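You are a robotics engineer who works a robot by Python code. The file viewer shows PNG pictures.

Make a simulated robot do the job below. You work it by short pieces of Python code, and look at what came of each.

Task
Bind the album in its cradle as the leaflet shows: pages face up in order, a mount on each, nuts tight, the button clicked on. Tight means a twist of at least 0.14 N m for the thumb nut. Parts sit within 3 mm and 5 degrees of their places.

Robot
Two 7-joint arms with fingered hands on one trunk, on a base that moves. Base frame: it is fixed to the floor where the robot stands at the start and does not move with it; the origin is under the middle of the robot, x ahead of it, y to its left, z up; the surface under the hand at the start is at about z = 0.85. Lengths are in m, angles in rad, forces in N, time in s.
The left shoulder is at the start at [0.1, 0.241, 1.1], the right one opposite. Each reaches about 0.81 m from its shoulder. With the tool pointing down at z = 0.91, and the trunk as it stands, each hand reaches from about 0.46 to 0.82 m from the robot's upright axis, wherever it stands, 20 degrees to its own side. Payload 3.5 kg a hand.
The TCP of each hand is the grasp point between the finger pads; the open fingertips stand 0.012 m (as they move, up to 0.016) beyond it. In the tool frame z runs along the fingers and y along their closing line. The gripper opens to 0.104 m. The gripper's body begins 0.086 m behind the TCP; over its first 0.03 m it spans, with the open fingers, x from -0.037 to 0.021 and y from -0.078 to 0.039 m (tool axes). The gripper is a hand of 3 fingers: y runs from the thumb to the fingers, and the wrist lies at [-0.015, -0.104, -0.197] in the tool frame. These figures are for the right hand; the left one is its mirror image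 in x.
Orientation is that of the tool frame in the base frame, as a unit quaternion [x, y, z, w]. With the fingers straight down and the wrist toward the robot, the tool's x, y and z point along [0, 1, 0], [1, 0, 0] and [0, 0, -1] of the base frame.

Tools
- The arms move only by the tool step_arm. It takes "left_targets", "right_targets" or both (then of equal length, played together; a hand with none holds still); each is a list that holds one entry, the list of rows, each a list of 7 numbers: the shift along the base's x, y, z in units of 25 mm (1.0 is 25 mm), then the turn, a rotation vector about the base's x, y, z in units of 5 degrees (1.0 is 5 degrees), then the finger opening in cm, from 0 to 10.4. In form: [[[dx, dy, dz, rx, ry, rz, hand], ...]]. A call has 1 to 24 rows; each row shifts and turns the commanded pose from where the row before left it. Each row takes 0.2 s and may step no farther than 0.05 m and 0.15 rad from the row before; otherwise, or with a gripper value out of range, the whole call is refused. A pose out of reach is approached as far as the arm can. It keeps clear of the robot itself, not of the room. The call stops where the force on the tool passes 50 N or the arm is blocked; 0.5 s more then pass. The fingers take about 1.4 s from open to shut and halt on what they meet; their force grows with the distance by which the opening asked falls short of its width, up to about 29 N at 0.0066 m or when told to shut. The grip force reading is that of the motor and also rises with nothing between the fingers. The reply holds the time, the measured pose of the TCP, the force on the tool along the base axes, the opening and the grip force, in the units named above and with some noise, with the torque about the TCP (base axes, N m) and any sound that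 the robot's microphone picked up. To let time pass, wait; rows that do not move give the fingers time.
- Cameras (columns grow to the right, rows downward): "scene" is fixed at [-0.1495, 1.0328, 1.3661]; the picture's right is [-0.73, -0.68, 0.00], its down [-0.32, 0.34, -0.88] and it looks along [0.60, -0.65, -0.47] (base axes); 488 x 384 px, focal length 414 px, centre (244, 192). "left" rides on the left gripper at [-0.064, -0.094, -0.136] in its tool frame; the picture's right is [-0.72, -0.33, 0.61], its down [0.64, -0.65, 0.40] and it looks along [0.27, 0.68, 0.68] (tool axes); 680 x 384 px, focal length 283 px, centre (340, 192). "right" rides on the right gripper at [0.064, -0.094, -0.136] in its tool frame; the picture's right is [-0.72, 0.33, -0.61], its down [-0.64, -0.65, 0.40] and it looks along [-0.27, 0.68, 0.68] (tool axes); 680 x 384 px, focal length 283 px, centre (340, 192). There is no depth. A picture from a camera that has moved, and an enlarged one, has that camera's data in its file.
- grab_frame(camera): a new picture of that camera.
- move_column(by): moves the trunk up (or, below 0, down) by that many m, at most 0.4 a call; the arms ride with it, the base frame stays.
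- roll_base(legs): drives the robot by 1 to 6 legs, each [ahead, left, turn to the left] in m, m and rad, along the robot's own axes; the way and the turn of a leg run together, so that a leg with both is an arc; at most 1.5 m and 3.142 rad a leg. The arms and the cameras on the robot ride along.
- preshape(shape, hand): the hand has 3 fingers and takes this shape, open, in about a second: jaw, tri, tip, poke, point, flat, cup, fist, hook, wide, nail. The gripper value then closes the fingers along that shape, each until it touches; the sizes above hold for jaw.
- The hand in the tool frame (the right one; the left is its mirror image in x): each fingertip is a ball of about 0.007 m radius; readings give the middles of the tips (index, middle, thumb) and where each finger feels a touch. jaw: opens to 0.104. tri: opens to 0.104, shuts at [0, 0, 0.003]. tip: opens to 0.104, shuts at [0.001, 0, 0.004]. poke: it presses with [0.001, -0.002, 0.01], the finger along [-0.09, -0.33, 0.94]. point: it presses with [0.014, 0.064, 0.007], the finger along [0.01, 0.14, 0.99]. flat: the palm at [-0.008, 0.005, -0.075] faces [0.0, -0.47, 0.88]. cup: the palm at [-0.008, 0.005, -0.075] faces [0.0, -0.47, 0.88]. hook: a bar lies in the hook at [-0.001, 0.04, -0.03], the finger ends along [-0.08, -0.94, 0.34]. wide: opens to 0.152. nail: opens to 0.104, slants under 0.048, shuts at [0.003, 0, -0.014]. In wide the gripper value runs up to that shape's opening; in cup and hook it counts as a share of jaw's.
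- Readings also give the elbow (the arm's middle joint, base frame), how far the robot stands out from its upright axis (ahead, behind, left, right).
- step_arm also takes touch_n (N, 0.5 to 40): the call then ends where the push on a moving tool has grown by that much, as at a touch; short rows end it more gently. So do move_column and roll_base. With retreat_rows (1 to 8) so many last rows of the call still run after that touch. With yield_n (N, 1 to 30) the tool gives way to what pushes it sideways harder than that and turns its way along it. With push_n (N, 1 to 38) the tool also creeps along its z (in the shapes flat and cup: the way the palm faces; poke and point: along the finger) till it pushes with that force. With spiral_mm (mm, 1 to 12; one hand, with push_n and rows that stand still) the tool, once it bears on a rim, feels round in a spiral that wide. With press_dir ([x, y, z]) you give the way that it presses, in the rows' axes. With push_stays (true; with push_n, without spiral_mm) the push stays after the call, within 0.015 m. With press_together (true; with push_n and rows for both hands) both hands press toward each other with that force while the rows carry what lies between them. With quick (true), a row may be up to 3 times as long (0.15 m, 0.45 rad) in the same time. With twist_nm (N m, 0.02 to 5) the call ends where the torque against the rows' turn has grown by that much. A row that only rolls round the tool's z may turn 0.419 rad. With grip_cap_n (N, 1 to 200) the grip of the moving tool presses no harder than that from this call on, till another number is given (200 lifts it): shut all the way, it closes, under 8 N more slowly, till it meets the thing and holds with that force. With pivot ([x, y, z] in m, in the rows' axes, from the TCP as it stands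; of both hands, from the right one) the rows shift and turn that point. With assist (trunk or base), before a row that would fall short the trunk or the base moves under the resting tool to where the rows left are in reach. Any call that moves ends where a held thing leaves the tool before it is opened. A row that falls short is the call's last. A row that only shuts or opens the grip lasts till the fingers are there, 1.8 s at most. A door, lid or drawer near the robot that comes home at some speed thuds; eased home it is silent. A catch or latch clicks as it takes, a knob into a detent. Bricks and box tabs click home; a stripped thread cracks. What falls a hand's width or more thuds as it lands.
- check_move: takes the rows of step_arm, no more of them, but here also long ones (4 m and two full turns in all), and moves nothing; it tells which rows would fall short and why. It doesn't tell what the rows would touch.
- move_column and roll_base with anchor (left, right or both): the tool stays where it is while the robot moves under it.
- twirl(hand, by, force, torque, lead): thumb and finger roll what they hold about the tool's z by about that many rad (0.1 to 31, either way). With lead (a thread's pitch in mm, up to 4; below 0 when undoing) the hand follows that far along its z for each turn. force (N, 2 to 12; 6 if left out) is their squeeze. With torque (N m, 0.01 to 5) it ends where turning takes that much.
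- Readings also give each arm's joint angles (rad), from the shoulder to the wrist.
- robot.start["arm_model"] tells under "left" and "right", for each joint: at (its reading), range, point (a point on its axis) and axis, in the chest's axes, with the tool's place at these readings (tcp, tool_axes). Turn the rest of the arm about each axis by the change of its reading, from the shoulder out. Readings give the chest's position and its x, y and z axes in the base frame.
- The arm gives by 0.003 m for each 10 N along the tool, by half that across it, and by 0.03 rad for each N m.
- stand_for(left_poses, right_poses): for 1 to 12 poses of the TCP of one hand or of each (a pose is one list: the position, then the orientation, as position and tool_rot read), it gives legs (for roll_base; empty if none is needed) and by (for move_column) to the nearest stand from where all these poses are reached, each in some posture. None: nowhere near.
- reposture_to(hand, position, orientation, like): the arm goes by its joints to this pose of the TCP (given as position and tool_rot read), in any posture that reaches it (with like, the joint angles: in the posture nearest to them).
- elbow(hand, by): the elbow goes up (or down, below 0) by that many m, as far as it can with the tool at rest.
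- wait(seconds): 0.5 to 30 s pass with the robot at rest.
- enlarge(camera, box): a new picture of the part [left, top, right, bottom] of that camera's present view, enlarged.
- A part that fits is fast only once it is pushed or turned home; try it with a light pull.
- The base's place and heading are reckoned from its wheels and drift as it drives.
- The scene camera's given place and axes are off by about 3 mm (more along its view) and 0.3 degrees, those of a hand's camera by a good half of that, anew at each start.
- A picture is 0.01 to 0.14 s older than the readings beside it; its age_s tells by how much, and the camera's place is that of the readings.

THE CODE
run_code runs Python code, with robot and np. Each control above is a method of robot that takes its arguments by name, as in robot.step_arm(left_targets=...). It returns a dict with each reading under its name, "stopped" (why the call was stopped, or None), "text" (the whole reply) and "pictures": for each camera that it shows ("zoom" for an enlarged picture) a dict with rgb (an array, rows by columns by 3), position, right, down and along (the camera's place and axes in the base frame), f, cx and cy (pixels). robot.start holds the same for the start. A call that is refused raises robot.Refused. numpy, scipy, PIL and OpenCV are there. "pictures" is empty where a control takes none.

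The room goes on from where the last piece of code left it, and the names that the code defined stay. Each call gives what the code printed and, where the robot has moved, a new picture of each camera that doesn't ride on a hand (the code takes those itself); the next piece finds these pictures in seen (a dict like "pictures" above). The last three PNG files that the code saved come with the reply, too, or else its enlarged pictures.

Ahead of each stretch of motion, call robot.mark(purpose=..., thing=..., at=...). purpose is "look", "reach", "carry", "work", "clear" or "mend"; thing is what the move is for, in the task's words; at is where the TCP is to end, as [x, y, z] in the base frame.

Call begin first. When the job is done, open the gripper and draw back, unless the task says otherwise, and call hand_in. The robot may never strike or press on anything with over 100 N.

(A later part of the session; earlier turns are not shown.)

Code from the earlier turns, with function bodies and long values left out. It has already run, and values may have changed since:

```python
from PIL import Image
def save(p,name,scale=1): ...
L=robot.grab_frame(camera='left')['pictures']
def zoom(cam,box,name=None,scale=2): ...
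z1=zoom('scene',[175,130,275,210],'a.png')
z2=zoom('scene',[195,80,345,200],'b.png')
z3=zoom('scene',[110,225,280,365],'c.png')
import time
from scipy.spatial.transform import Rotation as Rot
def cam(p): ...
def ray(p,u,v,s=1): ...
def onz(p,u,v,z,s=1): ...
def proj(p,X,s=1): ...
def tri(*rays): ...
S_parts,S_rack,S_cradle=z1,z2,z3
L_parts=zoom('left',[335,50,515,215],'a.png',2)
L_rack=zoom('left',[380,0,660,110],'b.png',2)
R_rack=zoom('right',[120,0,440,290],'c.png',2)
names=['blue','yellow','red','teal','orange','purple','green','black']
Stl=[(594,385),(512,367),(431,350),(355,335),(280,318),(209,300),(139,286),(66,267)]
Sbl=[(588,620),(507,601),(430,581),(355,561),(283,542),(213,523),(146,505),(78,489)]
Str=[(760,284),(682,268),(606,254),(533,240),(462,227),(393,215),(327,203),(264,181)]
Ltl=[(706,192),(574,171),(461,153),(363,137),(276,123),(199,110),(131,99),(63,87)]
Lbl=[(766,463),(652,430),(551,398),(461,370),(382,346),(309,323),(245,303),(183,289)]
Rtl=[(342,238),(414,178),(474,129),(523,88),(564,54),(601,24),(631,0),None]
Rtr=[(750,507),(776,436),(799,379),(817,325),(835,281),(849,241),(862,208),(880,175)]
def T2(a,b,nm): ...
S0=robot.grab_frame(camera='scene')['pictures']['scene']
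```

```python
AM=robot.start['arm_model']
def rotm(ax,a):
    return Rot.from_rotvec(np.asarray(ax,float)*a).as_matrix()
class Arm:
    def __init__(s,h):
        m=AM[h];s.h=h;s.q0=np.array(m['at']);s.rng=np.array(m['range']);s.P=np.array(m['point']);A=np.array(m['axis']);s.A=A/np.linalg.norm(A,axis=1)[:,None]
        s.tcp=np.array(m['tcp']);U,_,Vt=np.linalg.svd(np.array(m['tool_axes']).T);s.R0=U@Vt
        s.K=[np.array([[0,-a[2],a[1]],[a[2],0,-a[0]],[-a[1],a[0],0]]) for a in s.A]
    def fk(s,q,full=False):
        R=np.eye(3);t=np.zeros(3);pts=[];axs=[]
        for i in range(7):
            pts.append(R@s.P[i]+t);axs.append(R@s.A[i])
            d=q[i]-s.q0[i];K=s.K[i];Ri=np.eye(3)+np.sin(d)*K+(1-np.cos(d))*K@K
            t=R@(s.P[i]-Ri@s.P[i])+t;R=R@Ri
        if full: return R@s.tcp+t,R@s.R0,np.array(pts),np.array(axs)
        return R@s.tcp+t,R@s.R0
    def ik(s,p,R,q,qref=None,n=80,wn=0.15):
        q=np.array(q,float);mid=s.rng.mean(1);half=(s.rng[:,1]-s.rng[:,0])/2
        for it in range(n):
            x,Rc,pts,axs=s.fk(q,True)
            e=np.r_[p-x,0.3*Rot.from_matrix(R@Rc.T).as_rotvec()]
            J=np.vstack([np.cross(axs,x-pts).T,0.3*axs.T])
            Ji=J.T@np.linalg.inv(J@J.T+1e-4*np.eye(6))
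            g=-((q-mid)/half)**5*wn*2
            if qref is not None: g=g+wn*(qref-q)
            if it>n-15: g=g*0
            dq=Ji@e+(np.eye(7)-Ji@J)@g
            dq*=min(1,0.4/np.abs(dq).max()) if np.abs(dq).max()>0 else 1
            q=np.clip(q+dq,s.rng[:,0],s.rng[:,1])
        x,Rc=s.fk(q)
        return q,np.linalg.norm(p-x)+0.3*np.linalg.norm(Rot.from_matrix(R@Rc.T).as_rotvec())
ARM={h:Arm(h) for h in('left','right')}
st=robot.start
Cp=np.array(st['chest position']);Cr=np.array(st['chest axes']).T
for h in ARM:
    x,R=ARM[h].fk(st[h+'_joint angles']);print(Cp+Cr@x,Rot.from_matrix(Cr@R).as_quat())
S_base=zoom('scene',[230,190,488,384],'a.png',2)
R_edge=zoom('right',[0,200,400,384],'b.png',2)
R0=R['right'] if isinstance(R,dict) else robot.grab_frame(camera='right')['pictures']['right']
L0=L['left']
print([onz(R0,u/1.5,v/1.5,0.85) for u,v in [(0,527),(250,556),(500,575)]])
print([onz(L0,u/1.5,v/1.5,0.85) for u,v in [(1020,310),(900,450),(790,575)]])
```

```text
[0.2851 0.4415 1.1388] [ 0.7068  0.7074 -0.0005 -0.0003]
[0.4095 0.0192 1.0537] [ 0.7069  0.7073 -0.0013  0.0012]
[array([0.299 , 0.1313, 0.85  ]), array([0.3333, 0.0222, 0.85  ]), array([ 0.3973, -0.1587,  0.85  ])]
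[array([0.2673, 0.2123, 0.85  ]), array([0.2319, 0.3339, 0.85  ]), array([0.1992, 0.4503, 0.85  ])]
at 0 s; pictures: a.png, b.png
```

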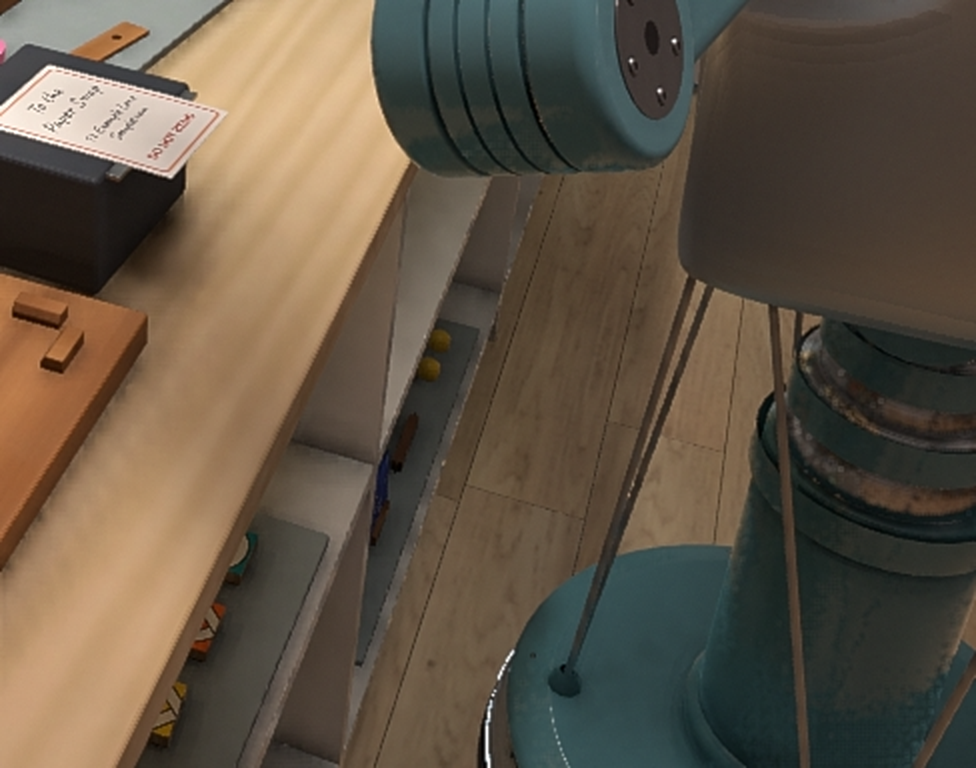

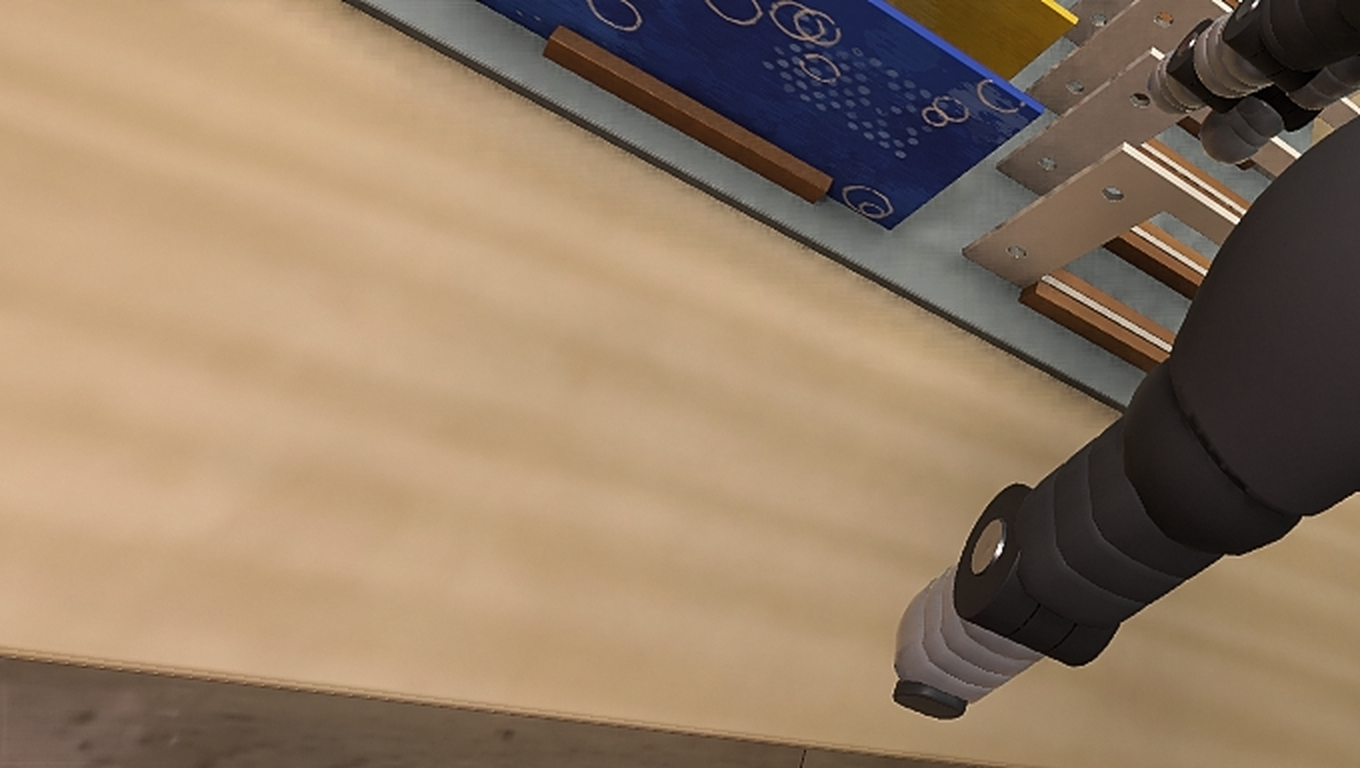

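```python
Mt=[(815,531),(838,458),(856,395),(871,340),(885,292),(897,250),(908,216)]
Ms=[None,(690,247),(608,233),(531,217),None,(381,188),(308,177)]
for i,p in enumerate(Mt):
    print(i,onz(R_rack,*p,0.968,2), tri(ray(R_rack,*p,2),ray(S_rack,*Ms[i],2)) if Ms[i] else None)
print(onz(R_edge,963,254,0.858,2),onz(R_edge,997,167,0.858,2))
for p in [(677,143),(605,130),(535,120),(467,108)]: print(onz(S_rack,*p,0.967,2))
def Rdown(yaw): # tool down, fingers toward yaw
    return Rot.from_euler('z',yaw).as_matrix()@np.array([[0,1,0],[1,0,0],[0,0,-1.]])
def pose(p,R): return list(map(float,p))+list(map(float,Rot.from_matrix(R).as_quat()))
yr=np.radians(9);yc=np.radians(18.7)
rp=[pose([0.50,0.07,0.96],Rdown(yr)),pose([0.775,0.11,0.96],Rdown(yr)),pose([0.53,-0.12,0.96],Rdown(yr)),pose([0.77,-0.08,0.96],Rdown(yr)),pose([0.50,0.07,1.08],Rdown(yr)),pose([0.775,0.11,1.08],Rdown(yr))]
lp=[pose([0.2986,0.668,0.875],Rdown(yc)),pose([0.2986,0.668,0.98],Rdown(yc)),pose([0.69,0.34,0.875],Rdown(yr))]
print(robot.stand_for(left_poses=lp,right_poses=rp)['text'])
print(robot.stand_for(left_poses=lp)['text'])
S_m=zoom('scene',[235,90,335,170],'a.png',2)
R_m=zoom('right',[270,70,430,290],'b.png',2)
```

```text
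0 [ 0.5192 -0.0002  0.968 ] None
1 [0.5626 0.0061 0.968 ] (array([0.5612, 0.0062, 0.9682]), [0.0008669373913832491, 0.0008669373913833494])
2 [0.6058 0.0134 0.968 ] (array([0.6052, 0.0133, 0.9674]), [0.0008777674794019072, 0.0008777674794019956])
3 [0.6491 0.0212 0.968 ] (array([0.6471, 0.0214, 0.9684]), [0.0008100828918058668, 0.000810082891805615])
4 [0.6934 0.0285 0.968 ] None
5 [0.7373 0.0359 0.968 ] (array([0.7338, 0.0362, 0.9689]), [0.000839398509625449, 0.000839398509625772])
6 [0.7788 0.042  0.968 ] (array([0.7799, 0.0419, 0.9666]), [0.000769414964959605, 0.0007694149649590369])
[ 0.5172 -0.0011  0.858 ] [0.5612 0.0063 0.858 ]
[ 0.6738 -0.1387  0.967 ]
[ 0.7183 -0.1327  0.967 ]
[ 0.7595 -0.1225  0.967 ]
[ 0.8037 -0.116   0.967 ]
legs: None
by: None
legs: []
by: -0.1
at 0 s; pictures: scene, a.png, b.png
```

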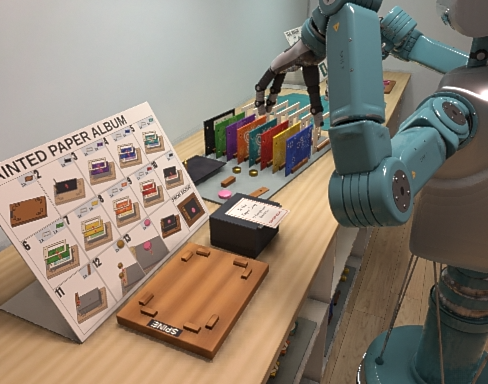

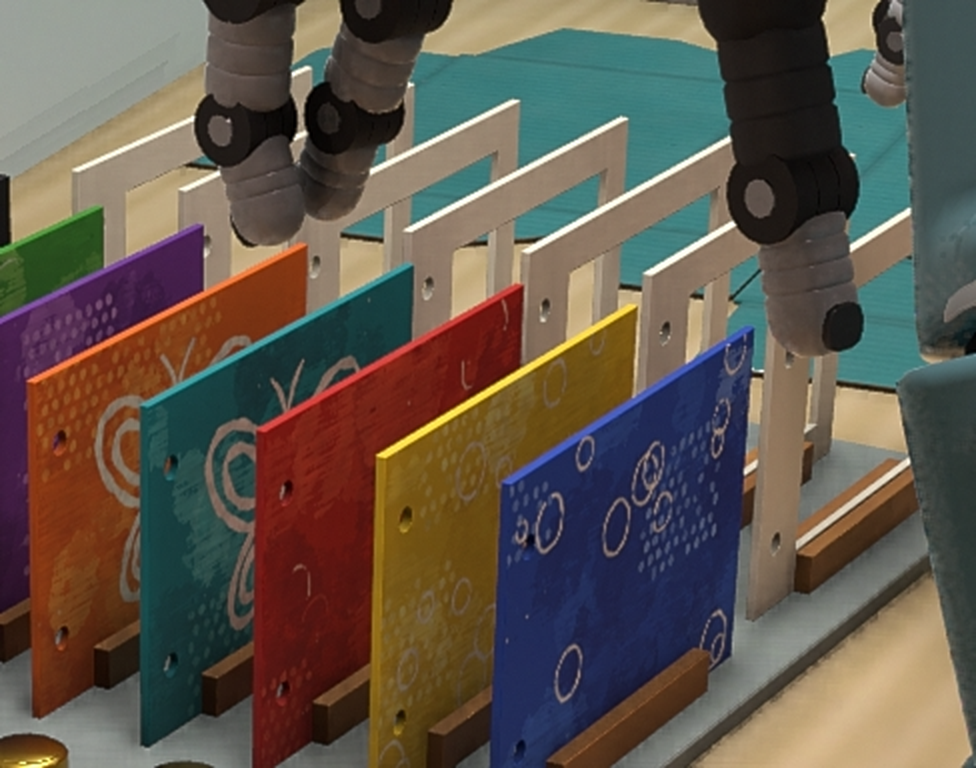

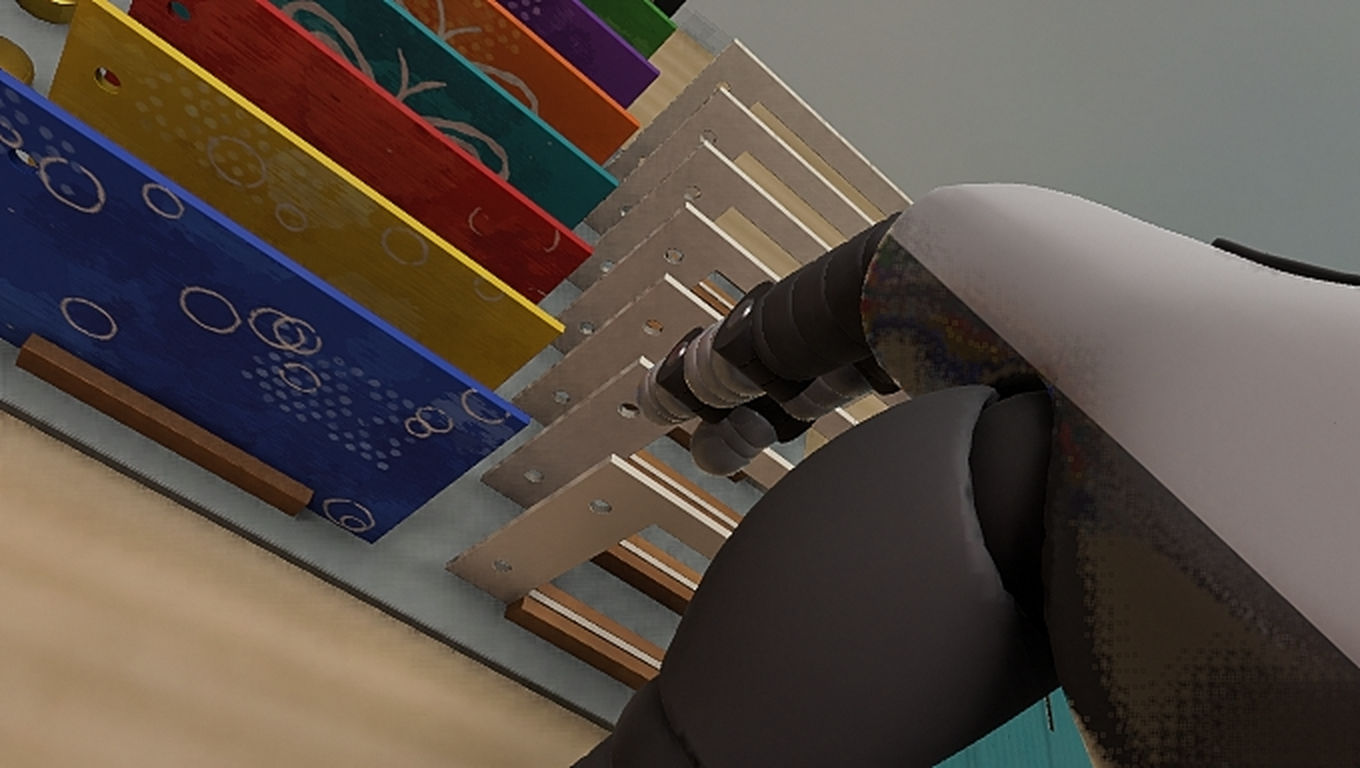

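```python
def chest(bx,by,hd,cz=1.1043,pitch=0.225):
    Rz=Rot.from_euler('z',hd).as_matrix()
    return np.array([bx,by,0])+Rz@np.array([0.361*np.sin(pitch),0,cz]),Rz@Rot.from_euler('y',pitch).as_matrix()
SEED={'left':[np.array([0.5,0.6,0.5,1.5,0.5,-1.2,0.0]),np.array(st['left_joint angles']),np.array([1.2,0.4,1.0,1.2,-1.3,-1.6,-1.0])],
      'right':[np.array([0.5,0.6,-0.5,1.5,-0.5,-1.2,0.0]),np.array(st['right_joint angles']),np.array([1.2,0.4,-1.0,1.2,1.3,-1.6,1.0])]}
def solve(h,C,p,R,seeds=None,n=60):
    best=None
    for q0 in (seeds or SEED[h]):
        q,e=ARM[h].ik(C[1].T@(np.array(p)-C[0]),C[1].T@R,q0,n=n)
        m=np.min(np.minimum(q-ARM[h].rng[:,0],ARM[h].rng[:,1]-q))
        sc=m-100*max(0,e-0.001)
        if best is None or sc>best[0]: best=(sc,q,e,m)
    return best
TR=[([0.50,0.07,0.96],Rdown(yr)),([0.775,0.11,0.96],Rdown(yr)),([0.53,-0.10,0.96],Rdown(yr)),([0.79,-0.06,0.96],Rdown(yr))]
TL=[([0.2986,0.68,0.875],Rdown(yc)),([0.2986,0.68,0.97],Rdown(yc)),([0.69,0.34,0.875],Rdown(yr))]
for (bx,by,hd,cz,pt) in [(0,0.13,0.3,1.1043,0.225),(0,0.13,0.15,1.1043,0.225),(0,0.13,0.3,1.2,0.225),(0,0.13,0.3,1.2,0),(0,0.13,0.3,1.07,0.45),(-0.03,0.2,0.15,1.1043,0.225),(-0.03,0.2,0.0,1.1043,0.225)]:
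    C=chest(bx,by,hd,cz,pt);print((bx,by,hd,cz,pt))
    for h,T in(('right',TR),('left',TL)):
        for p,Rr in T:
            b=solve(h,C,p,Rr);print('  ',h,p,np.round(b[1],2),round(b[2],4),round(b[3],2))
```

```text
(0, 0.13, 0.3, 1.1043, 0.225)
   right [0.5, 0.07, 0.96] [ 1.69  0.95 -1.21  2.41  1.08 -1.77  1.46] 0.0 0.11
   right [0.775, 0.11, 0.96] [ 1.78  0.5  -1.31  1.04  1.03 -1.27  0.69] 0.0 0.74
   right [0.53, -0.1, 0.96] [ 0.02  1.47  0.49  2.36  1.21 -1.43  0.88] 0.0 0.16
   right [0.79, -0.06, 0.96] [ 1.72  0.84 -1.21  1.09  1.15 -1.21  0.38] 0.0 0.79
   left [0.2986, 0.68, 0.875] [-0.19  1.2   0.56  2.17  1.08 -1.26  0.42] 0.0 0.34
   left [0.2986, 0.68, 0.97] [-0.22  1.38  0.82  2.15  1.32 -1.39  0.47] 0.0 0.36
   left [0.69, 0.34, 0.875] [ 1.57 -0.08 -1.1   0.72  0.69 -1.17  0.62] 0.0 0.32
(0, 0.13, 0.15, 1.1043, 0.225)
   right [0.5, 0.07, 0.96] [ 1.89  0.75 -1.46  2.26  1.1  -1.61  1.47] 0.0 0.26
   right [0.775, 0.11, 0.96] [ 1.81  0.13 -1.26  0.64  1.02 -1.19  0.5 ] 0.0 0.54
   right [0.53, -0.1, 0.96] [ 1.41  1.28 -0.92  2.25  1.15 -1.46  0.9 ] 0.0 0.26
   right [0.79, -0.06, 0.96] [ 1.76  0.5  -1.19  0.79  1.13 -1.18  0.26] 0.0 0.76
   left [0.2986, 0.68, 0.875] [-0.41  0.92  0.95  2.22  1.09 -1.4   0.26] 0.0 0.29
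   left [0.2986, 0.68, 0.97] [-0.44  1.12  1.22  2.2   1.31 -1.57  0.35] 0.0 0.31
   left [0.69, 0.34, 0.875] [ 1.41  0.18 -0.9   1.11  0.54 -1.37  0.68] 0.0 0.59
(0, 0.13, 0.3, 1.2, 0.225)
   right [0.5, 0.07, 0.96] [ 1.6   0.99 -1.53  2.42  0.77 -1.57  1.57] 0.0 0.09
   right [0.775, 0.11, 0.96] [ 1.58  0.5  -1.28  1.05  0.9  -1.14  0.74] 0.0 0.87
   right [0.53, -0.1, 0.96] [-0.12  1.34  0.31  2.37  0.89 -1.27  0.9 ] 0.0 0.14
   right [0.79, -0.06, 0.96] [ 1.52  0.84 -1.2   1.1   1.08 -1.04  0.42] 0.0 0.97
   left [0.2986, 0.68, 0.875] [-0.1   0.93  0.34  2.08  0.84 -1.18  0.27] 0.0 0.43
   left [0.2986, 0.68, 0.97] [-0.19  1.19  0.55  2.17  1.08 -1.26  0.42] 0.0 0.34
   left [0.69, 0.34, 0.875] [ 1.43 -0.17 -1.04  0.52  0.56 -0.95  0.57] 0.0 0.23
(0, 0.13, 0.3, 1.2, 0)
   right [0.5, 0.07, 0.96] [ 1.35  0.88 -1.46  2.1   0.79 -1.46  1.38] 0.0 0.41
   right [0.775, 0.11, 0.96] [ 1.43  0.03 -0.32  0.15  0.19 -0.92  0.2 ] 0.031 0.12
   right [0.53, -0.1, 0.96] [ 0.44  1.19 -0.39  2.08  0.85 -1.34  0.78] 0.0 0.43
   right [0.79, -0.06, 0.96] [ 1.48  0.29 -0.25  0.03  0.38 -0.88 -0.19] 0.0243 0.0
   left [0.2986, 0.68, 0.875] [ 0.11  0.89  0.01  1.8   0.79 -1.21  0.21] 0.0 0.71
   left [0.2986, 0.68, 0.97] [ 0.32  1.24 -0.19  1.89  1.06 -1.21  0.42] 0.0 0.62
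   left [0.69, 0.34, 0.875] [ 1.32 -0.34 -0.54  0.03  0.19 -0.73  0.36] 0.0829 0.0
(0, 0.13, 0.3, 1.07, 0.45)
   right [0.5, 0.07, 0.96] [ 2.37  1.03 -1.43  2.51  1.41 -1.73  1.69] 0.0609 0.0
   right [0.775, 0.11, 0.96] [ 2.09  0.72 -1.35  1.5   1.09 -1.43  0.9 ] 0.0 0.58
   right [0.53, -0.1, 0.96] [-0.23  1.32  1.27  2.51  1.42 -1.64  0.84] 0.0117 0.0
   right [0.79, -0.06, 0.96] [ 1.97  1.08 -1.17  1.5   1.19 -1.36  0.53] 0.0 0.65
   left [0.2986, 0.68, 0.875] [-0.34  1.05  1.09  2.39  1.24 -1.39  0.37] 0.0 0.13
   left [0.2986, 0.68, 0.97] [-0.31  1.24  1.38  2.31  1.49 -1.59  0.43] 0.0 0.21
   left [0.69, 0.34, 0.875] [ 1.83  0.15 -1.23  1.32  0.78 -1.43  0.94] 0.0 0.55
(-0.03, 0.2, 0.15, 1.1043, 0.225)
   right [0.5, 0.07, 0.96] [ 1.8   0.98 -1.36  2.24  1.1  -1.52  1.22] 0.0 0.28
   right [0.775, 0.11, 0.96] [ 1.83  0.13 -1.17  0.35  1.07 -1.11  0.21] 0.0 0.32
   right [0.53, -0.1, 0.96] [ 1.1   1.36 -0.59  2.07  1.22 -1.37  0.61] 0.0 0.45
   right [0.79, -0.06, 0.96] [ 1.82  0.42 -1.14  0.36  1.23 -1.1  -0.11] 0.0126 0.33
   left [0.2986, 0.68, 0.875] [-0.38  1.06  0.76  2.4   0.97 -1.4   0.6 ] 0.0 0.11
   left [0.2986, 0.68, 0.97] [-0.37  1.26  1.06  2.37  1.27 -1.56  0.66] 0.0 0.14
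   left [0.69, 0.34, 0.875] [ 1.56 -0.06 -1.04  0.71  0.59 -1.22  0.71] 0.0 0.34
(-0.03, 0.2, 0.0, 1.1043, 0.225)
   right [0.5, 0.07, 0.96] [ 1.82  0.74 -1.39  2.08  1.08 -1.48  1.17] 0.0 0.43
   right [0.775, 0.11, 0.96] [ 1.87 -0.2  -0.35  0.03  0.29 -1.02  0.07] 0.0443 0.0
   right [0.53, -0.1, 0.96] [ 1.45  1.09 -0.94  1.94  1.16 -1.39  0.6 ] 0.0 0.57
   right [0.79, -0.06, 0.96] [ 1.81  0.1  -0.33  0.17  0.45 -1.08 -0.23] 0.0461 0.14
   left [0.2986, 0.68, 0.875] [-0.52  0.77  1.07  2.44  1.01 -1.49  0.41] 0.0 0.07
   left [0.2986, 0.68, 0.97] [-0.56  1.01  1.4   2.41  1.3  -1.67  0.53] 0.0 0.1
   left [0.69, 0.34, 0.875] [ 1.39  0.19 -0.82  1.1   0.43 -1.43  0.74] 0.0 0.58
at 0 s; pictures: none, as the robot has not moved
```

```python
from scipy.optimize import minimize
C=chest(-0.015,0.13,0.2)
# page frame columns u,w,n
def Rpage_rack(y=yr): return np.array([[np.sin(y),-np.cos(y),0],[0,0,1],[-np.cos(y),-np.sin(y),0]]).T
def Rpage_flat(y=yc): return np.array([[np.sin(y),-np.cos(y),0],[np.cos(y),np.sin(y),0],[0,0,1]]).T
G_R=np.array([[-1,0,0],[0,0,-1],[0,-1,0.]]).T   # tool axes in page frame
G_L=np.array([[-1,0,0],[0,1,0],[0,0,-1.]]).T
print(np.allclose(Rpage_rack()@G_R,Rdown(yr)),np.allclose(Rpage_flat()@G_L,Rdown(yc)))
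gR=np.array([0.04,0.046,0]);gL=np.array([-0.015,0,0.0])
qR=[solve('right',C,p,Rdown(yr))[1] for p in([0.64,0.09,1.0],)]
qRm=solve('right',C,[0.66,-0.09,1.0],Rdown(yr),seeds=qR)[1]
qL=solve('left',C,[0.2986,0.68,0.97],Rdown(yc))[1]
print(qR,qRm,qL)
def segd(a,b,c,d):
    t=np.linspace(0,1,9)[:,None];P=a+(b-a)*t;Q=c+(d-c)*t
    return np.min(np.linalg.norm(P[:,None]-Q[None],axis=2))
def ev(x,verbose=False):
    Rp=Rot.from_euler('z',x[3]).as_matrix()@Rot.from_rotvec(x[4]*Rpage_rack(0)[:,0]*-1).as_matrix()@Rot.from_rotvec(x[5]*Rpage_rack(0)[:,2]).as_matrix()@Rpage_rack(0)
    pr=x[:3]+Rp@gR;pl=x[:3]+Rp@gL
    br=solve('right',C,pr,Rp@G_R,seeds=qR,n=35);bl=solve('left',C,pl,Rp@G_L,seeds=[qL],n=35)
    W=np.array([1.5,1.5,1,1,.7,.7,.5])
    c=np.sum((W*(br[1]-qR[0]))**2)+np.sum((W*(bl[1]-qL))**2)+200*(br[2]+bl[2])
    c+=20*max(0,0.4-br[3])**2+20*max(0,0.4-bl[3])**2
    PR=(C[1]@ARM['right'].fk(br[1],True)[2].T).T+C[0];PL=(C[1]@ARM['left'].fk(bl[1],True)[2].T).T+C[0]
    d=min(segd(PR[3],PR[5],PL[3],PL[5]),segd(PR[5],pr-0.1*(Rp@G_R)[:,2],PL[3],PL[5]))
    c+=300*max(0,0.2-d)**2+300*max(0,1.07-x[2])**2+300*max(0,1.03-PL[5][2])**2+300*max(0,0.93-PL[3][2])**2
    c+=8*(np.sum((pr-[0.64,0.03,1.09])**2)+np.sum((pl-[0.3,0.68,0.97])**2))
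    if verbose: print('x',x,'\nR',br[1],br[2],'\nL',bl[1],bl[2],'d',d,'\n wrists',PR[5],PL[5],'elbows',PR[3],PL[3],'\n',Rp.T)
    return c
t0=time.time()
for x0 in([0.55,0.27,1.1,0.1,0.5,0.0],[0.5,0.3,1.1,-0.4,0.8,0.0]):
    res=minimize(ev,x0,method='Nelder-Mead',options=dict(maxfev=250,initial_simplex=np.vstack([x0,np.array(x0)+np.diag([.05,.05,.04,.3,.3,.3])])))
    print(res.fun);ev(res.x,True)
print(time.time()-t0)
```

```text
True True
[array([ 1.9553,  0.6277, -1.4797,  1.6088,  1.1546, -1.4134,  1.0362])] [ 1.844   1.0385 -1.3172  1.6262  1.2347 -1.3373  0.6281] [-0.3377  1.245   1.0293  2.1583  1.2946 -1.4985  0.41  ]
4.887713822520257
x [ 0.4151  0.4443  1.1026  0.0953  1.0001 -1.0078] 
R [ 1.8779  0.1648 -1.2219  1.5353  1.7291 -1.197   2.2818] 1.1195063264937812e-16 
L [-0.209   1.8586  0.8774  2.1783  1.9025 -0.7111 -0.4052] 1.4756653832333371e-16 d 0.3264459298627116 
 wrists [0.451  0.2115 1.2355] [0.2738 0.5357 1.2522] elbows [ 0.4295 -0.0486  1.1344] [0.0395 0.6752 1.189 ] 
 [[-0.6576 -0.599  -0.4568]
 [ 0.5276 -0.7991  0.2883]
 [-0.5378 -0.0514  0.8415]]
4.887609994725817
x [ 0.4155  0.4447  1.1014  0.098   1.0018 -1.0099] 
R [ 1.8739  0.1637 -1.2218  1.533   1.7282 -1.1957  2.2786] 8.614090508448978e-17 
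L [-0.2099  1.8592  0.8745  2.1778  1.9008 -0.7101 -0.4054] 2.1200612455662265e-16 d 0.3264459373265211 
 wrists [0.4518 0.2119 1.234 ] [0.2743 0.5359 1.2514] elbows [ 0.4296 -0.0482  1.1332] [0.0397 0.6751 1.189 ] 
 [[-0.6579 -0.5992 -0.4563]
 [ 0.5288 -0.7989  0.2866]
 [-0.5362 -0.0527  0.8424]]
33.07509422302246
at 0 s; pictures: none, as the robot has not moved
```

```python
def Rho_of(x): return Rot.from_euler('z',x[0]).as_matrix()@Rot.from_rotvec(x[1]*Rpage_rack(0)[:,0]*-1).as_matrix()@Rot.from_rotvec(x[2]*Rpage_rack(0)[:,2]).as_matrix()@Rpage_rack(0)
Rho=Rho_of([0.1,1.0,-1.0]);Pho=np.array([0.43,0.42,1.10])
def emu(b,p,R):
    Rz=Rot.from_euler('z',b[2]).as_matrix();return pose(Rz.T@(np.array(p)-[b[0],b[1],0]),Rz.T@R)
RT={'blue':([0.50,0.068,0.96],Rdown(yr)),'blueup':([0.50,0.068,1.0],Rdown(yr)),'black':([0.776,0.115,0.96],Rdown(yr)),'blackup':([0.776,0.115,1.03],Rdown(yr)),'m0':([0.537,-0.118,0.96],Rdown(yr)),'m0up':([0.537,-0.118,1.05],Rdown(yr)),'m6':([0.797,-0.076,0.96],Rdown(yr)),'m6up':([0.797,-0.076,1.03],Rdown(yr)),'ho':(Pho+Rho@gR,Rho@G_R)}
LT={'cr':([0.294,0.682,0.875],Rdown(yc)),'crup':([0.294,0.682,0.99],Rdown(yc)),'nut':([0.245,0.722,0.94],Rdown(yc)),'nutup':([0.245,0.722,0.99],Rdown(yc)),'cover':([0.69,0.35,0.873],Rdown(yr)),'ho':(Pho+Rho@gL,Rho@G_L),'strip':([0.472,0.33,0.87],Rdown(0))}
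for b in [(-0.013,0.13,0.2),(-0.005,0.10,0.25),(-0.005,0.10,0.15),(0,0.08,0.2)]:
    print(b);Cb=chest(*b)
    for h,T in(('right',RT),('left',LT)):
        out=[]
        for k,(p,Rr) in T.items():
            r=robot.stand_for(**{h+'_poses':[emu(b,p,Rr)]})
            s=solve(h,Cb,p,Rr,n=40)
            out.append(f"{k}:{'ok' if (r['legs']==[] and not r['by']) else (r['legs'],r['by'])}/{s[3]:.2f}/el{s[1][3]:.2f}")
        print('  ',h,out)
```

```text
(-0.013, 0.13, 0.2)
   right ['blue:ok/0.25/el2.27', 'blueup:ok/0.29/el2.22', 'black:([[0.15, -0.075, 0.0]], 0.0)/0.57/el0.60', 'blackup:([[0.15, -0.075, 0.0]], 0.0)/0.25/el0.29', 'm0:ok/0.31/el2.20', 'm0up:ok/0.43/el2.08', 'm6:([[0.075, -0.075, 0.0]], -0.1)/0.64/el0.67', 'm6up:([[0.15, -0.075, 0.0]], 0.0)/0.42/el0.46', 'ho:ok/0.62/el1.56']
   left ['cr:ok/0.32/el2.19', 'crup:ok/0.37/el2.14', 'nut:ok/0.40/el2.11', 'nutup:ok/0.42/el2.07', 'cover:([[0.075, -0.075, 0.0]], 0.0)/0.42/el0.88', 'ho:ok/0.32/el2.19', 'strip:ok/0.30/el2.12']
(-0.005, 0.1, 0.25)
   right ['blue:ok/0.22/el2.29', 'blueup:ok/0.27/el2.25', 'black:([[0.15, -0.075, 0.0]], 0.0)/0.65/el0.75', 'blackup:([[0.15, -0.075, 0.0]], 0.0)/0.55/el0.58', 'm0:ok/0.23/el2.29', 'm0up:ok/0.35/el2.17', 'm6:([[0.075, -0.075, 0.0]], 0.0)/0.83/el0.90', 'm6up:([[0.15, -0.075, 0.0]], 0.0)/0.72/el0.77', 'ho:ok/0.60/el1.55']
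   left ['cr:ok/0.44/el2.08', 'crup:ok/0.48/el2.03', 'nut:ok/0.52/el1.99', 'nutup:ok/0.46/el1.96', 'cover:([[0.075, -0.075, 0.0]], 0.0)/0.41/el0.84', 'ho:ok/0.39/el2.13', 'strip:ok/0.35/el2.11']
(-0.005, 0.1, 0.15)
   right ['blue:ok/0.33/el2.19', 'blueup:ok/0.37/el2.15', 'black:([[0.075, 0.0, 0.0], [0.0, 0.0, 0.262]], 0.0)/0.17/el0.21', 'blackup:([[0.075, 0.0, 0.0], [0.0, 0.0, 0.262]], 0.0)/0.00/el0.03', 'm0:ok/0.30/el2.21', 'm0up:ok/0.42/el2.09', 'm6:([[0.15, -0.075, 0.0]], 0.0)/0.59/el0.63', 'm6up:([[0.15, -0.075, 0.0]], 0.0)/0.34/el0.37', 'ho:([[0.0, 0.075, 0.0]], 0.0)/0.45/el1.41']
   left ['cr:ok/0.41/el2.10', 'crup:ok/0.42/el2.06', 'nut:ok/0.49/el2.00', 'nutup:ok/0.47/el1.97', 'cover:([[0.075, 0.0, 0.0]], 0.0)/0.55/el1.08', 'ho:ok/0.32/el2.20', 'strip:ok/0.30/el2.22']
(0, 0.08, 0.2)
   right ['blue:ok/0.30/el2.21', 'blueup:ok/0.34/el2.17', 'black:([[0.15, -0.075, 0.0]], 0.0)/0.44/el0.51', 'blackup:([[0.075, 0.0, 0.0], [0.0, 0.0, 0.262]], 0.0)/0.23/el0.26', 'm0:ok/0.24/el2.28', 'm0up:ok/0.36/el2.16', 'm6:([[0.075, -0.075, 0.0]], -0.1)/0.80/el0.83', 'm6up:([[0.15, -0.075, 0.0]], 0.0)/0.65/el0.69', 'ho:([[0.0, 0.075, 0.0]], 0.0)/0.47/el1.43']
   left ['cr:ok/0.49/el2.02', 'crup:ok/0.47/el1.98', 'nut:ok/0.51/el1.92', 'nutup:ok/0.48/el1.88', 'cover:([[0.075, 0.0, 0.0]], 0.0)/0.52/el1.01', 'ho:ok/0.38/el2.14', 'strip:ok/0.33/el2.18']
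at 0 s; pictures: scene
```

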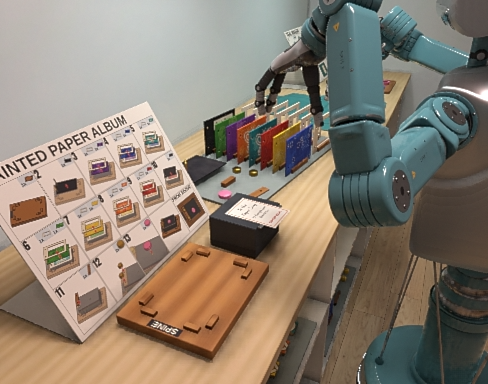

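```python
def rowsfor(p0,R0,wps,op=5.0):
    rows=[]
    for p,R in wps:
        dr=Rot.from_matrix(R@R0.T).as_rotvec()
        rows.append(list(map(float,np.r_[(np.array(p)-p0)/0.025,np.degrees(dr)/5,op])));p0=np.array(p);R0=R
    return rows
def cur(r,h): return np.array(r[h+'_position']),Rot.from_quat(r[h+'_tool_rot']).as_matrix()
def emuP(b,p,R):
    Rz=Rot.from_euler('z',b[2]).as_matrix();return Rz.T@(np.array(p)-[b[0],b[1],0]),Rz.T@R
for b in [(0.0,0.11,0.25)]:
    for h,T,seqs in(('right',RT,[['blackup','black'],['m6up','m6'],['blueup','blue','blueup','ho'],['m0up','m0','m0up','ho']]),('left',LT,[['cover'],['ho','crup','cr']])):
        for sq in seqs:
            rows=rowsfor(*cur(st,h),[emuP(b,*T[k]) for k in sq])
            r=robot.check_move(**{h+'_targets':[rows]});print(b,h,sq,'\n',r['text'])
print(r.keys())
```

```text
(0.0, 0.11, 0.25) right ['blackup', 'black'] 
 every row is in reach
right fingertips at the last pose, as now bent (base frame): [[0.811, -0.186, 0.957], [0.811, -0.203, 0.956], [0.694, -0.181, 0.958]]
(0.0, 0.11, 0.25) right ['m6up', 'm6'] 
 every row is in reach
right fingertips at the last pose, as now bent (base frame): [[0.784, -0.376, 0.957], [0.784, -0.393, 0.956], [0.667, -0.371, 0.958]]
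(0.0, 0.11, 0.25) right ['blueup', 'blue', 'blueup', 'ho'] 
 every row is in reach
right fingertips at the last pose, as now bent (base frame): [[0.511, 0.137, 1.048], [0.498, 0.13, 1.039], [0.445, 0.142, 1.144]]
(0.0, 0.11, 0.25) right ['m0up', 'm0', 'm0up', 'ho'] 
 every row is in reach
right fingertips at the last pose, as now bent (base frame): [[0.511, 0.137, 1.048], [0.498, 0.13, 1.039], [0.445, 0.142, 1.144]]
(0.0, 0.11, 0.25) left ['cover'] 
 left hand would fall short: row 1 (row 1: joint 1, 2 at its end (1 is at the shoulder); short by 0.131 m and 0.017 rad; another posture of the arm reaches the last pose; with assist the robot looks for a place from which the rows are in reach)
left fingertips at the last pose, as now bent (base frame): [[0.784, 0.051, 0.87], [0.787, 0.068, 0.869], [0.668, 0.068, 0.871]]
(0.0, 0.11, 0.25) left ['ho', 'crup', 'cr'] 
 every row is in reach
left fingertips at the last pose, as now bent (base frame): [[0.484, 0.48, 0.872], [0.483, 0.497, 0.871], [0.367, 0.477, 0.873]]
dict_keys(['stopped', 'text', 'every row is in reach', 'left fingertips at the last pose, as now bent (base frame)', 'pictures'])
at 0 s; pictures: scene
```

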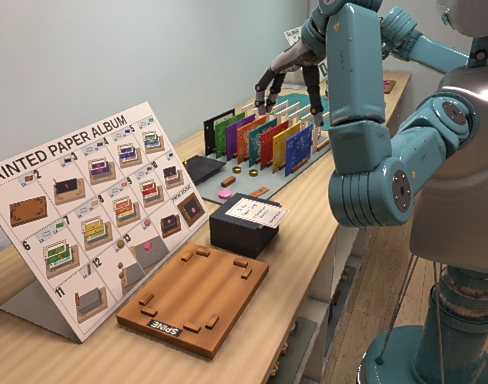

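```python
SZ={'scene':(488,384),'left':(680,384),'right':(680,384)}
F0={'scene':414.,'left':283.,'right':283.}
def mosaic(c,box=None,s=4):
    W,H=SZ[c];tw,th=W//s if W%s==0 else None,H//s
    if box is None: box=[0,0,W,H]
    x0,y0,x1,y1=box
    nx=int(np.ceil((x1-x0)/tw));ny=int(np.ceil((y1-y0)/th))
    x0=int(max(0,min(x0,W-nx*tw)));y0=int(max(0,min(y0,H-ny*th)))
    img=np.zeros((ny*H,nx*W,3),np.uint8);ps=[]
    for j in range(ny):
        for i in range(nx):
            z=robot.enlarge(camera=c,box=[x0+i*tw,y0+j*th,x0+(i+1)*tw,y0+(j+1)*th])['pictures']['zoom']
            img[j*H:(j+1)*H,i*W:(i+1)*W]=z['rgb'];ps.append((z['f'],z['cx']+i*W,z['cy']+j*H,z))
    z=ps[0][3];m=dict(rgb=img,f=np.mean([p[0] for p in ps]),cx=np.mean([p[1] for p in ps]),cy=np.mean([p[2] for p in ps]),name=c)
    for k in('position','right','down','along'): m[k]=np.mean([p[3][k] for p in ps],0)
    m['dbg']=[p[:3] for p in ps]
    return m
t0=time.time()
ML0=mosaic('left',[340,0,680,384]);print(time.time()-t0,ML0['dbg'],ML0['rgb'].shape)
MR0=mosaic('right',[0,0,510,384]);MS0=mosaic('scene',[100,96,344,384]);print(time.time()-t0,MS0['dbg'])
def crop(m,box,name,scale=1):
    x0,y0,x1,y1=[int(b) for b in box];im=Image.fromarray(m['rgb']).crop((x0,y0,x1,y1))
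    if scale!=1: im=im.resize((int(im.width*scale),int(im.height*scale)),Image.BICUBIC)
    im.save(name)
crop(ML0,[0,230,500,620],'a.png',2.5)
crop(MS0,[0,0,976,1152],'b.png',1)
```

```text
6.262952566146851 [(1131.3, 0.0, 768.0), (1131.3, 0.0, 768.0), (1131.3, 0.0, 768.0), (1131.3, 0.0, 768.0), (1131.3, 0.0, 768.0), (1131.3, 0.0, 768.0), (1131.3, 0.0, 768.0), (1131.3, 0.0, 768.0)] (1536, 1360, 3)
17.753123998641968 [(1656.0, 576.0, 384.0), (1656.0, 576.0, 384.0), (1656.0, 576.0, 384.0), (1656.0, 576.0, 384.0), (1656.0, 576.0, 384.0), (1656.0, 576.0, 384.0)]
at 0 s; pictures: a.png, b.png
```

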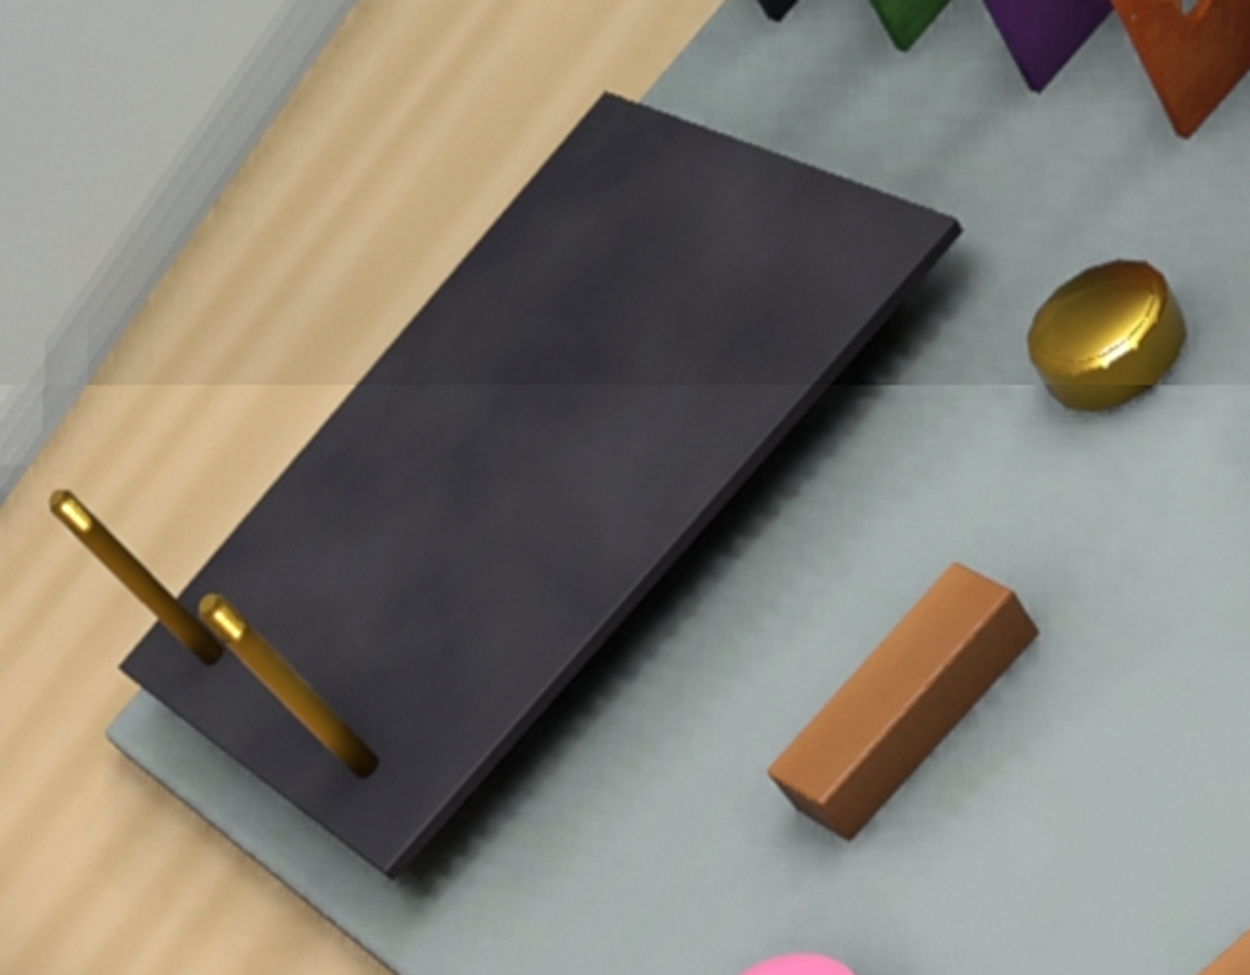

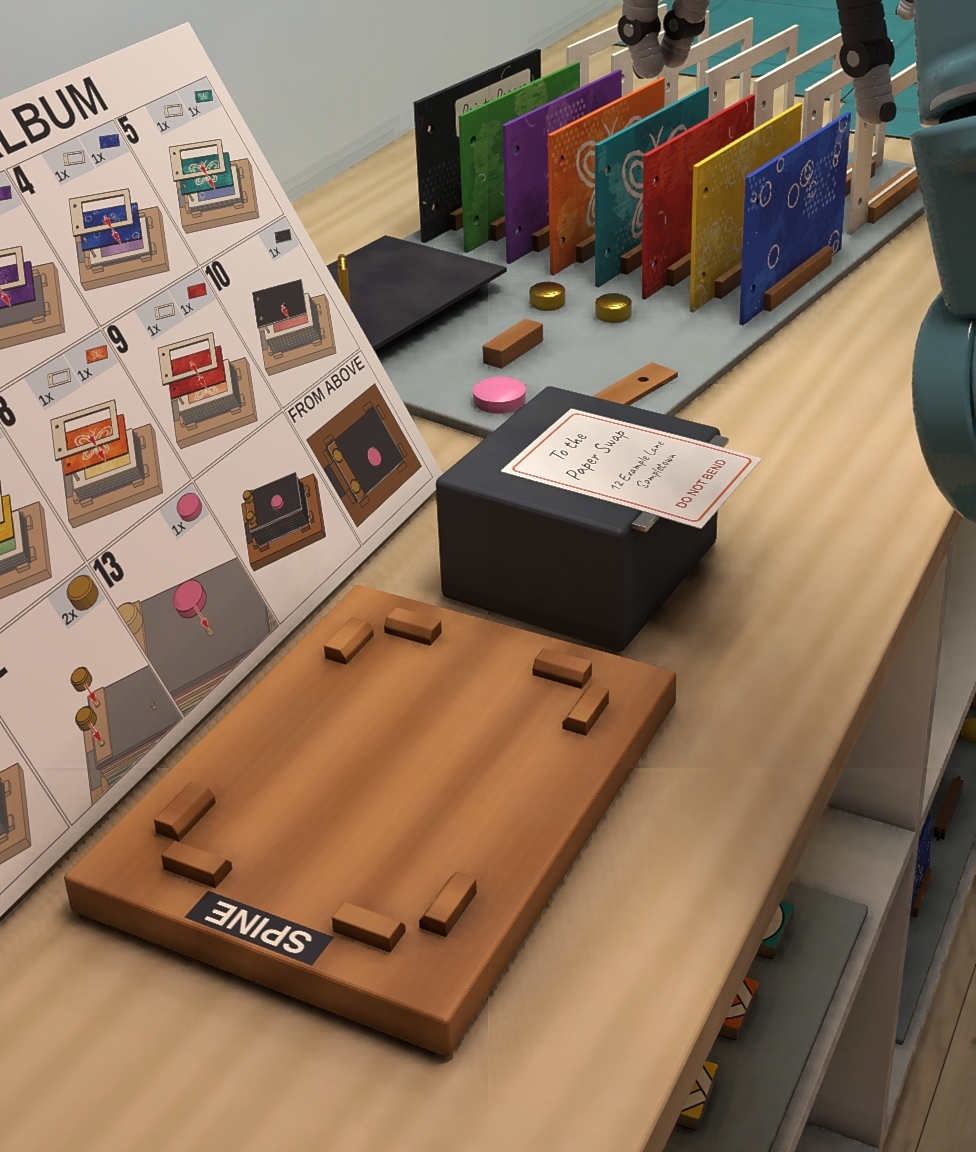

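```python
robot.mark(purpose='reach',thing='back cover',at=[0.69,0.35,0.875])
r=robot.roll_base(legs=[[0.009,0.11,0.25]]);print(r['text'])
ML1=mosaic('left',None,2);MR1=mosaic('right',None,2)
crop(ML1,[0,0,1360,768],'a.png');crop(MR1,[0,0,1360,768],'b.png')
```

```text
time: 1.6
left_position: [0.1639, 0.6064, 1.1383]
left_tool_rot: [0.615, 0.789, -0.001, 0.0]
left_contact_force: [0.7, 0.8, 0.6]
left_moment: [0.0, 0.04, 0.01]
left_opening: 0.1038
left_finger_force: 0.0
left_shape: jaw
left_fingertips: [[-0.0064, 0.058, 0.0027], [0.0105, 0.0585, 0.004], [0.0, -0.0588, 0.0021]]
left_joint angles: [-0.693, 1.396, 2.091, 2.138, 1.873, -2.011, 0.461]
left_elbow: [-0.072, 0.6517, 1.0931]
right_position: [0.3859, 0.228, 1.0543]
right_tool_rot: [0.615, 0.789, 0.0, 0.0]
right_contact_force: [1.1, -0.4, 0.4]
right_moment: [0.0, -0.01, 0.02]
right_opening: 0.1036
right_finger_force: 0.0
right_shape: jaw
right_fingertips: [[0.0069, 0.059, 0.0031], [-0.011, 0.0595, 0.0045], [-0.0001, -0.059, 0.0012]]
right_joint angles: [2.023, 0.124, -1.215, 2.039, 1.306, -2.011, 1.778]
right_elbow: [0.4363, -0.0355, 1.1781]
trunk travel left (down, up): [-0.198, 0.556]
robot x, y, heading: [-0.0043, 0.108, 0.245]
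stands out: [0.485, 0.24, 0.606, 0.32]
chest position: [0.0718, 0.1291, 1.1044]
chest axes: [[0.9456, 0.2369, -0.223], [-0.2431, 0.97, -0.0003], [0.2162, 0.0545, 0.9748]]
at 2 s; pictures: scene, a.png, b.png
```

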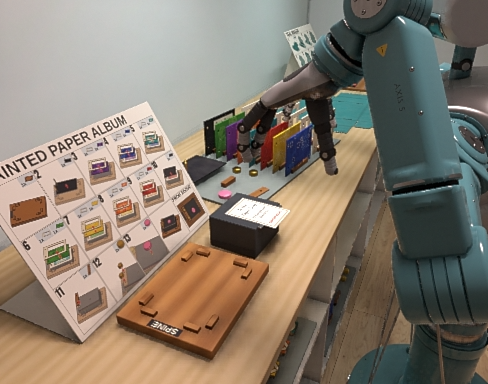

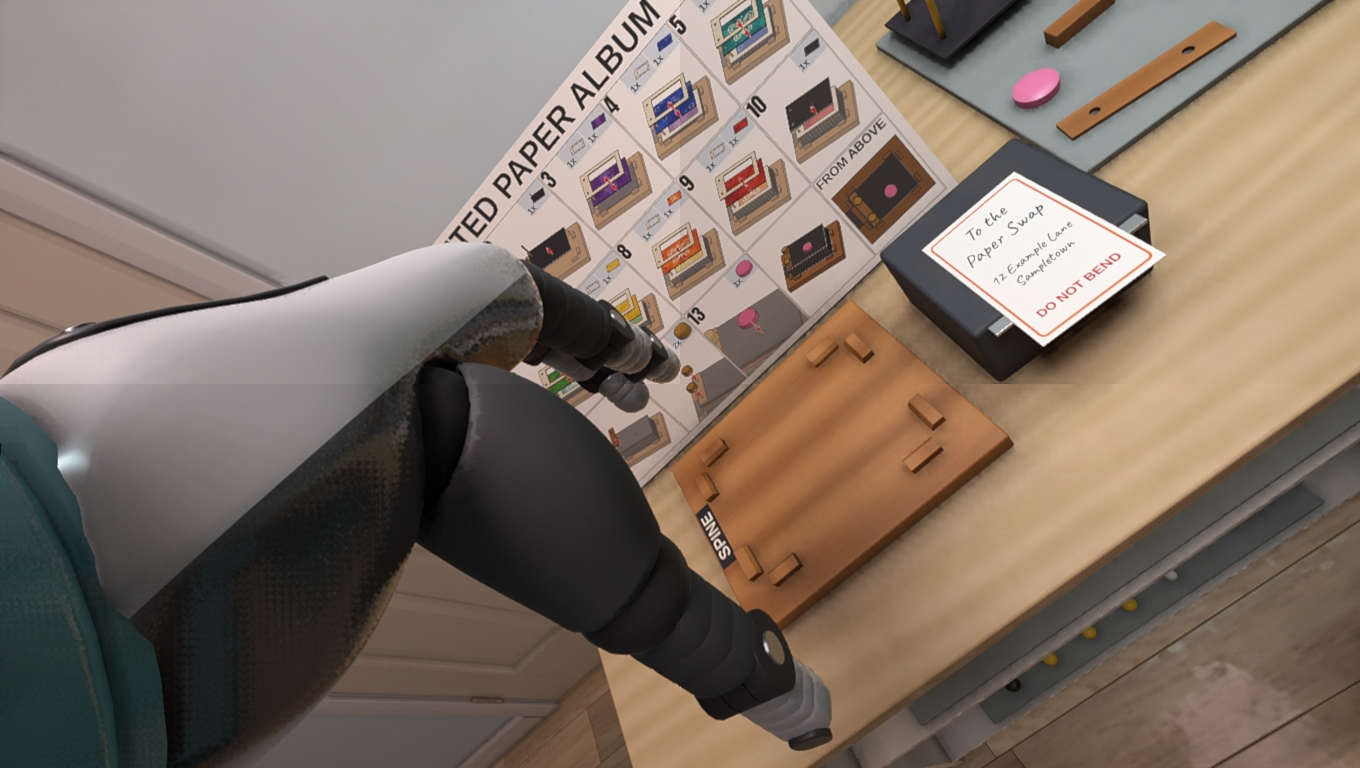

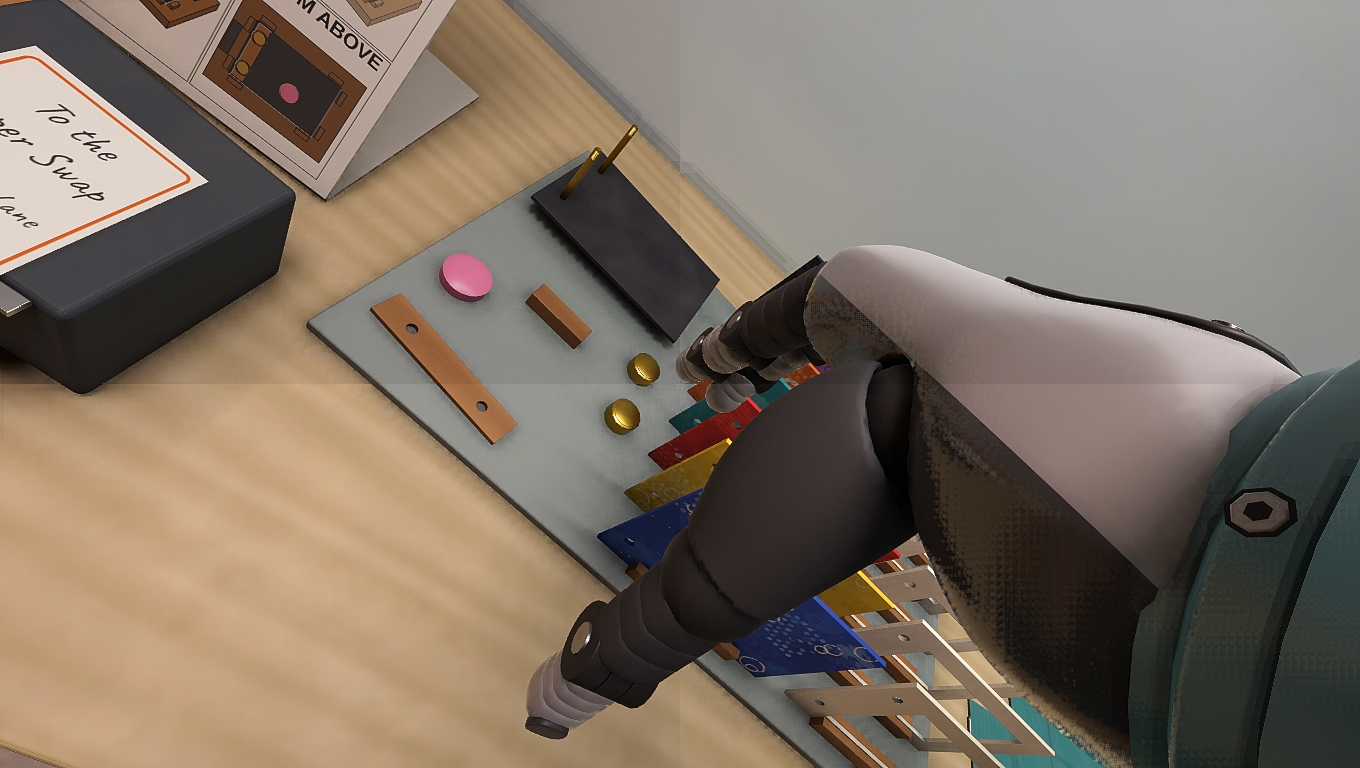

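```python
r1=r
ML1=mosaic('left',[340,0,680,384],4);MR1=mosaic('right',[0,0,510,384],4);MS1=mosaic('scene',[100,96,344,384],4)
crop(ML1,[0,0,1200,800],'a.png',1)
crop(MR1,[0,0,1500,1000],'b.png',1)
crop(ML0,[0,200,1000,1350],'c.png',1)
```

```text
at 2 s; pictures: a.png, b.png, c.png
```

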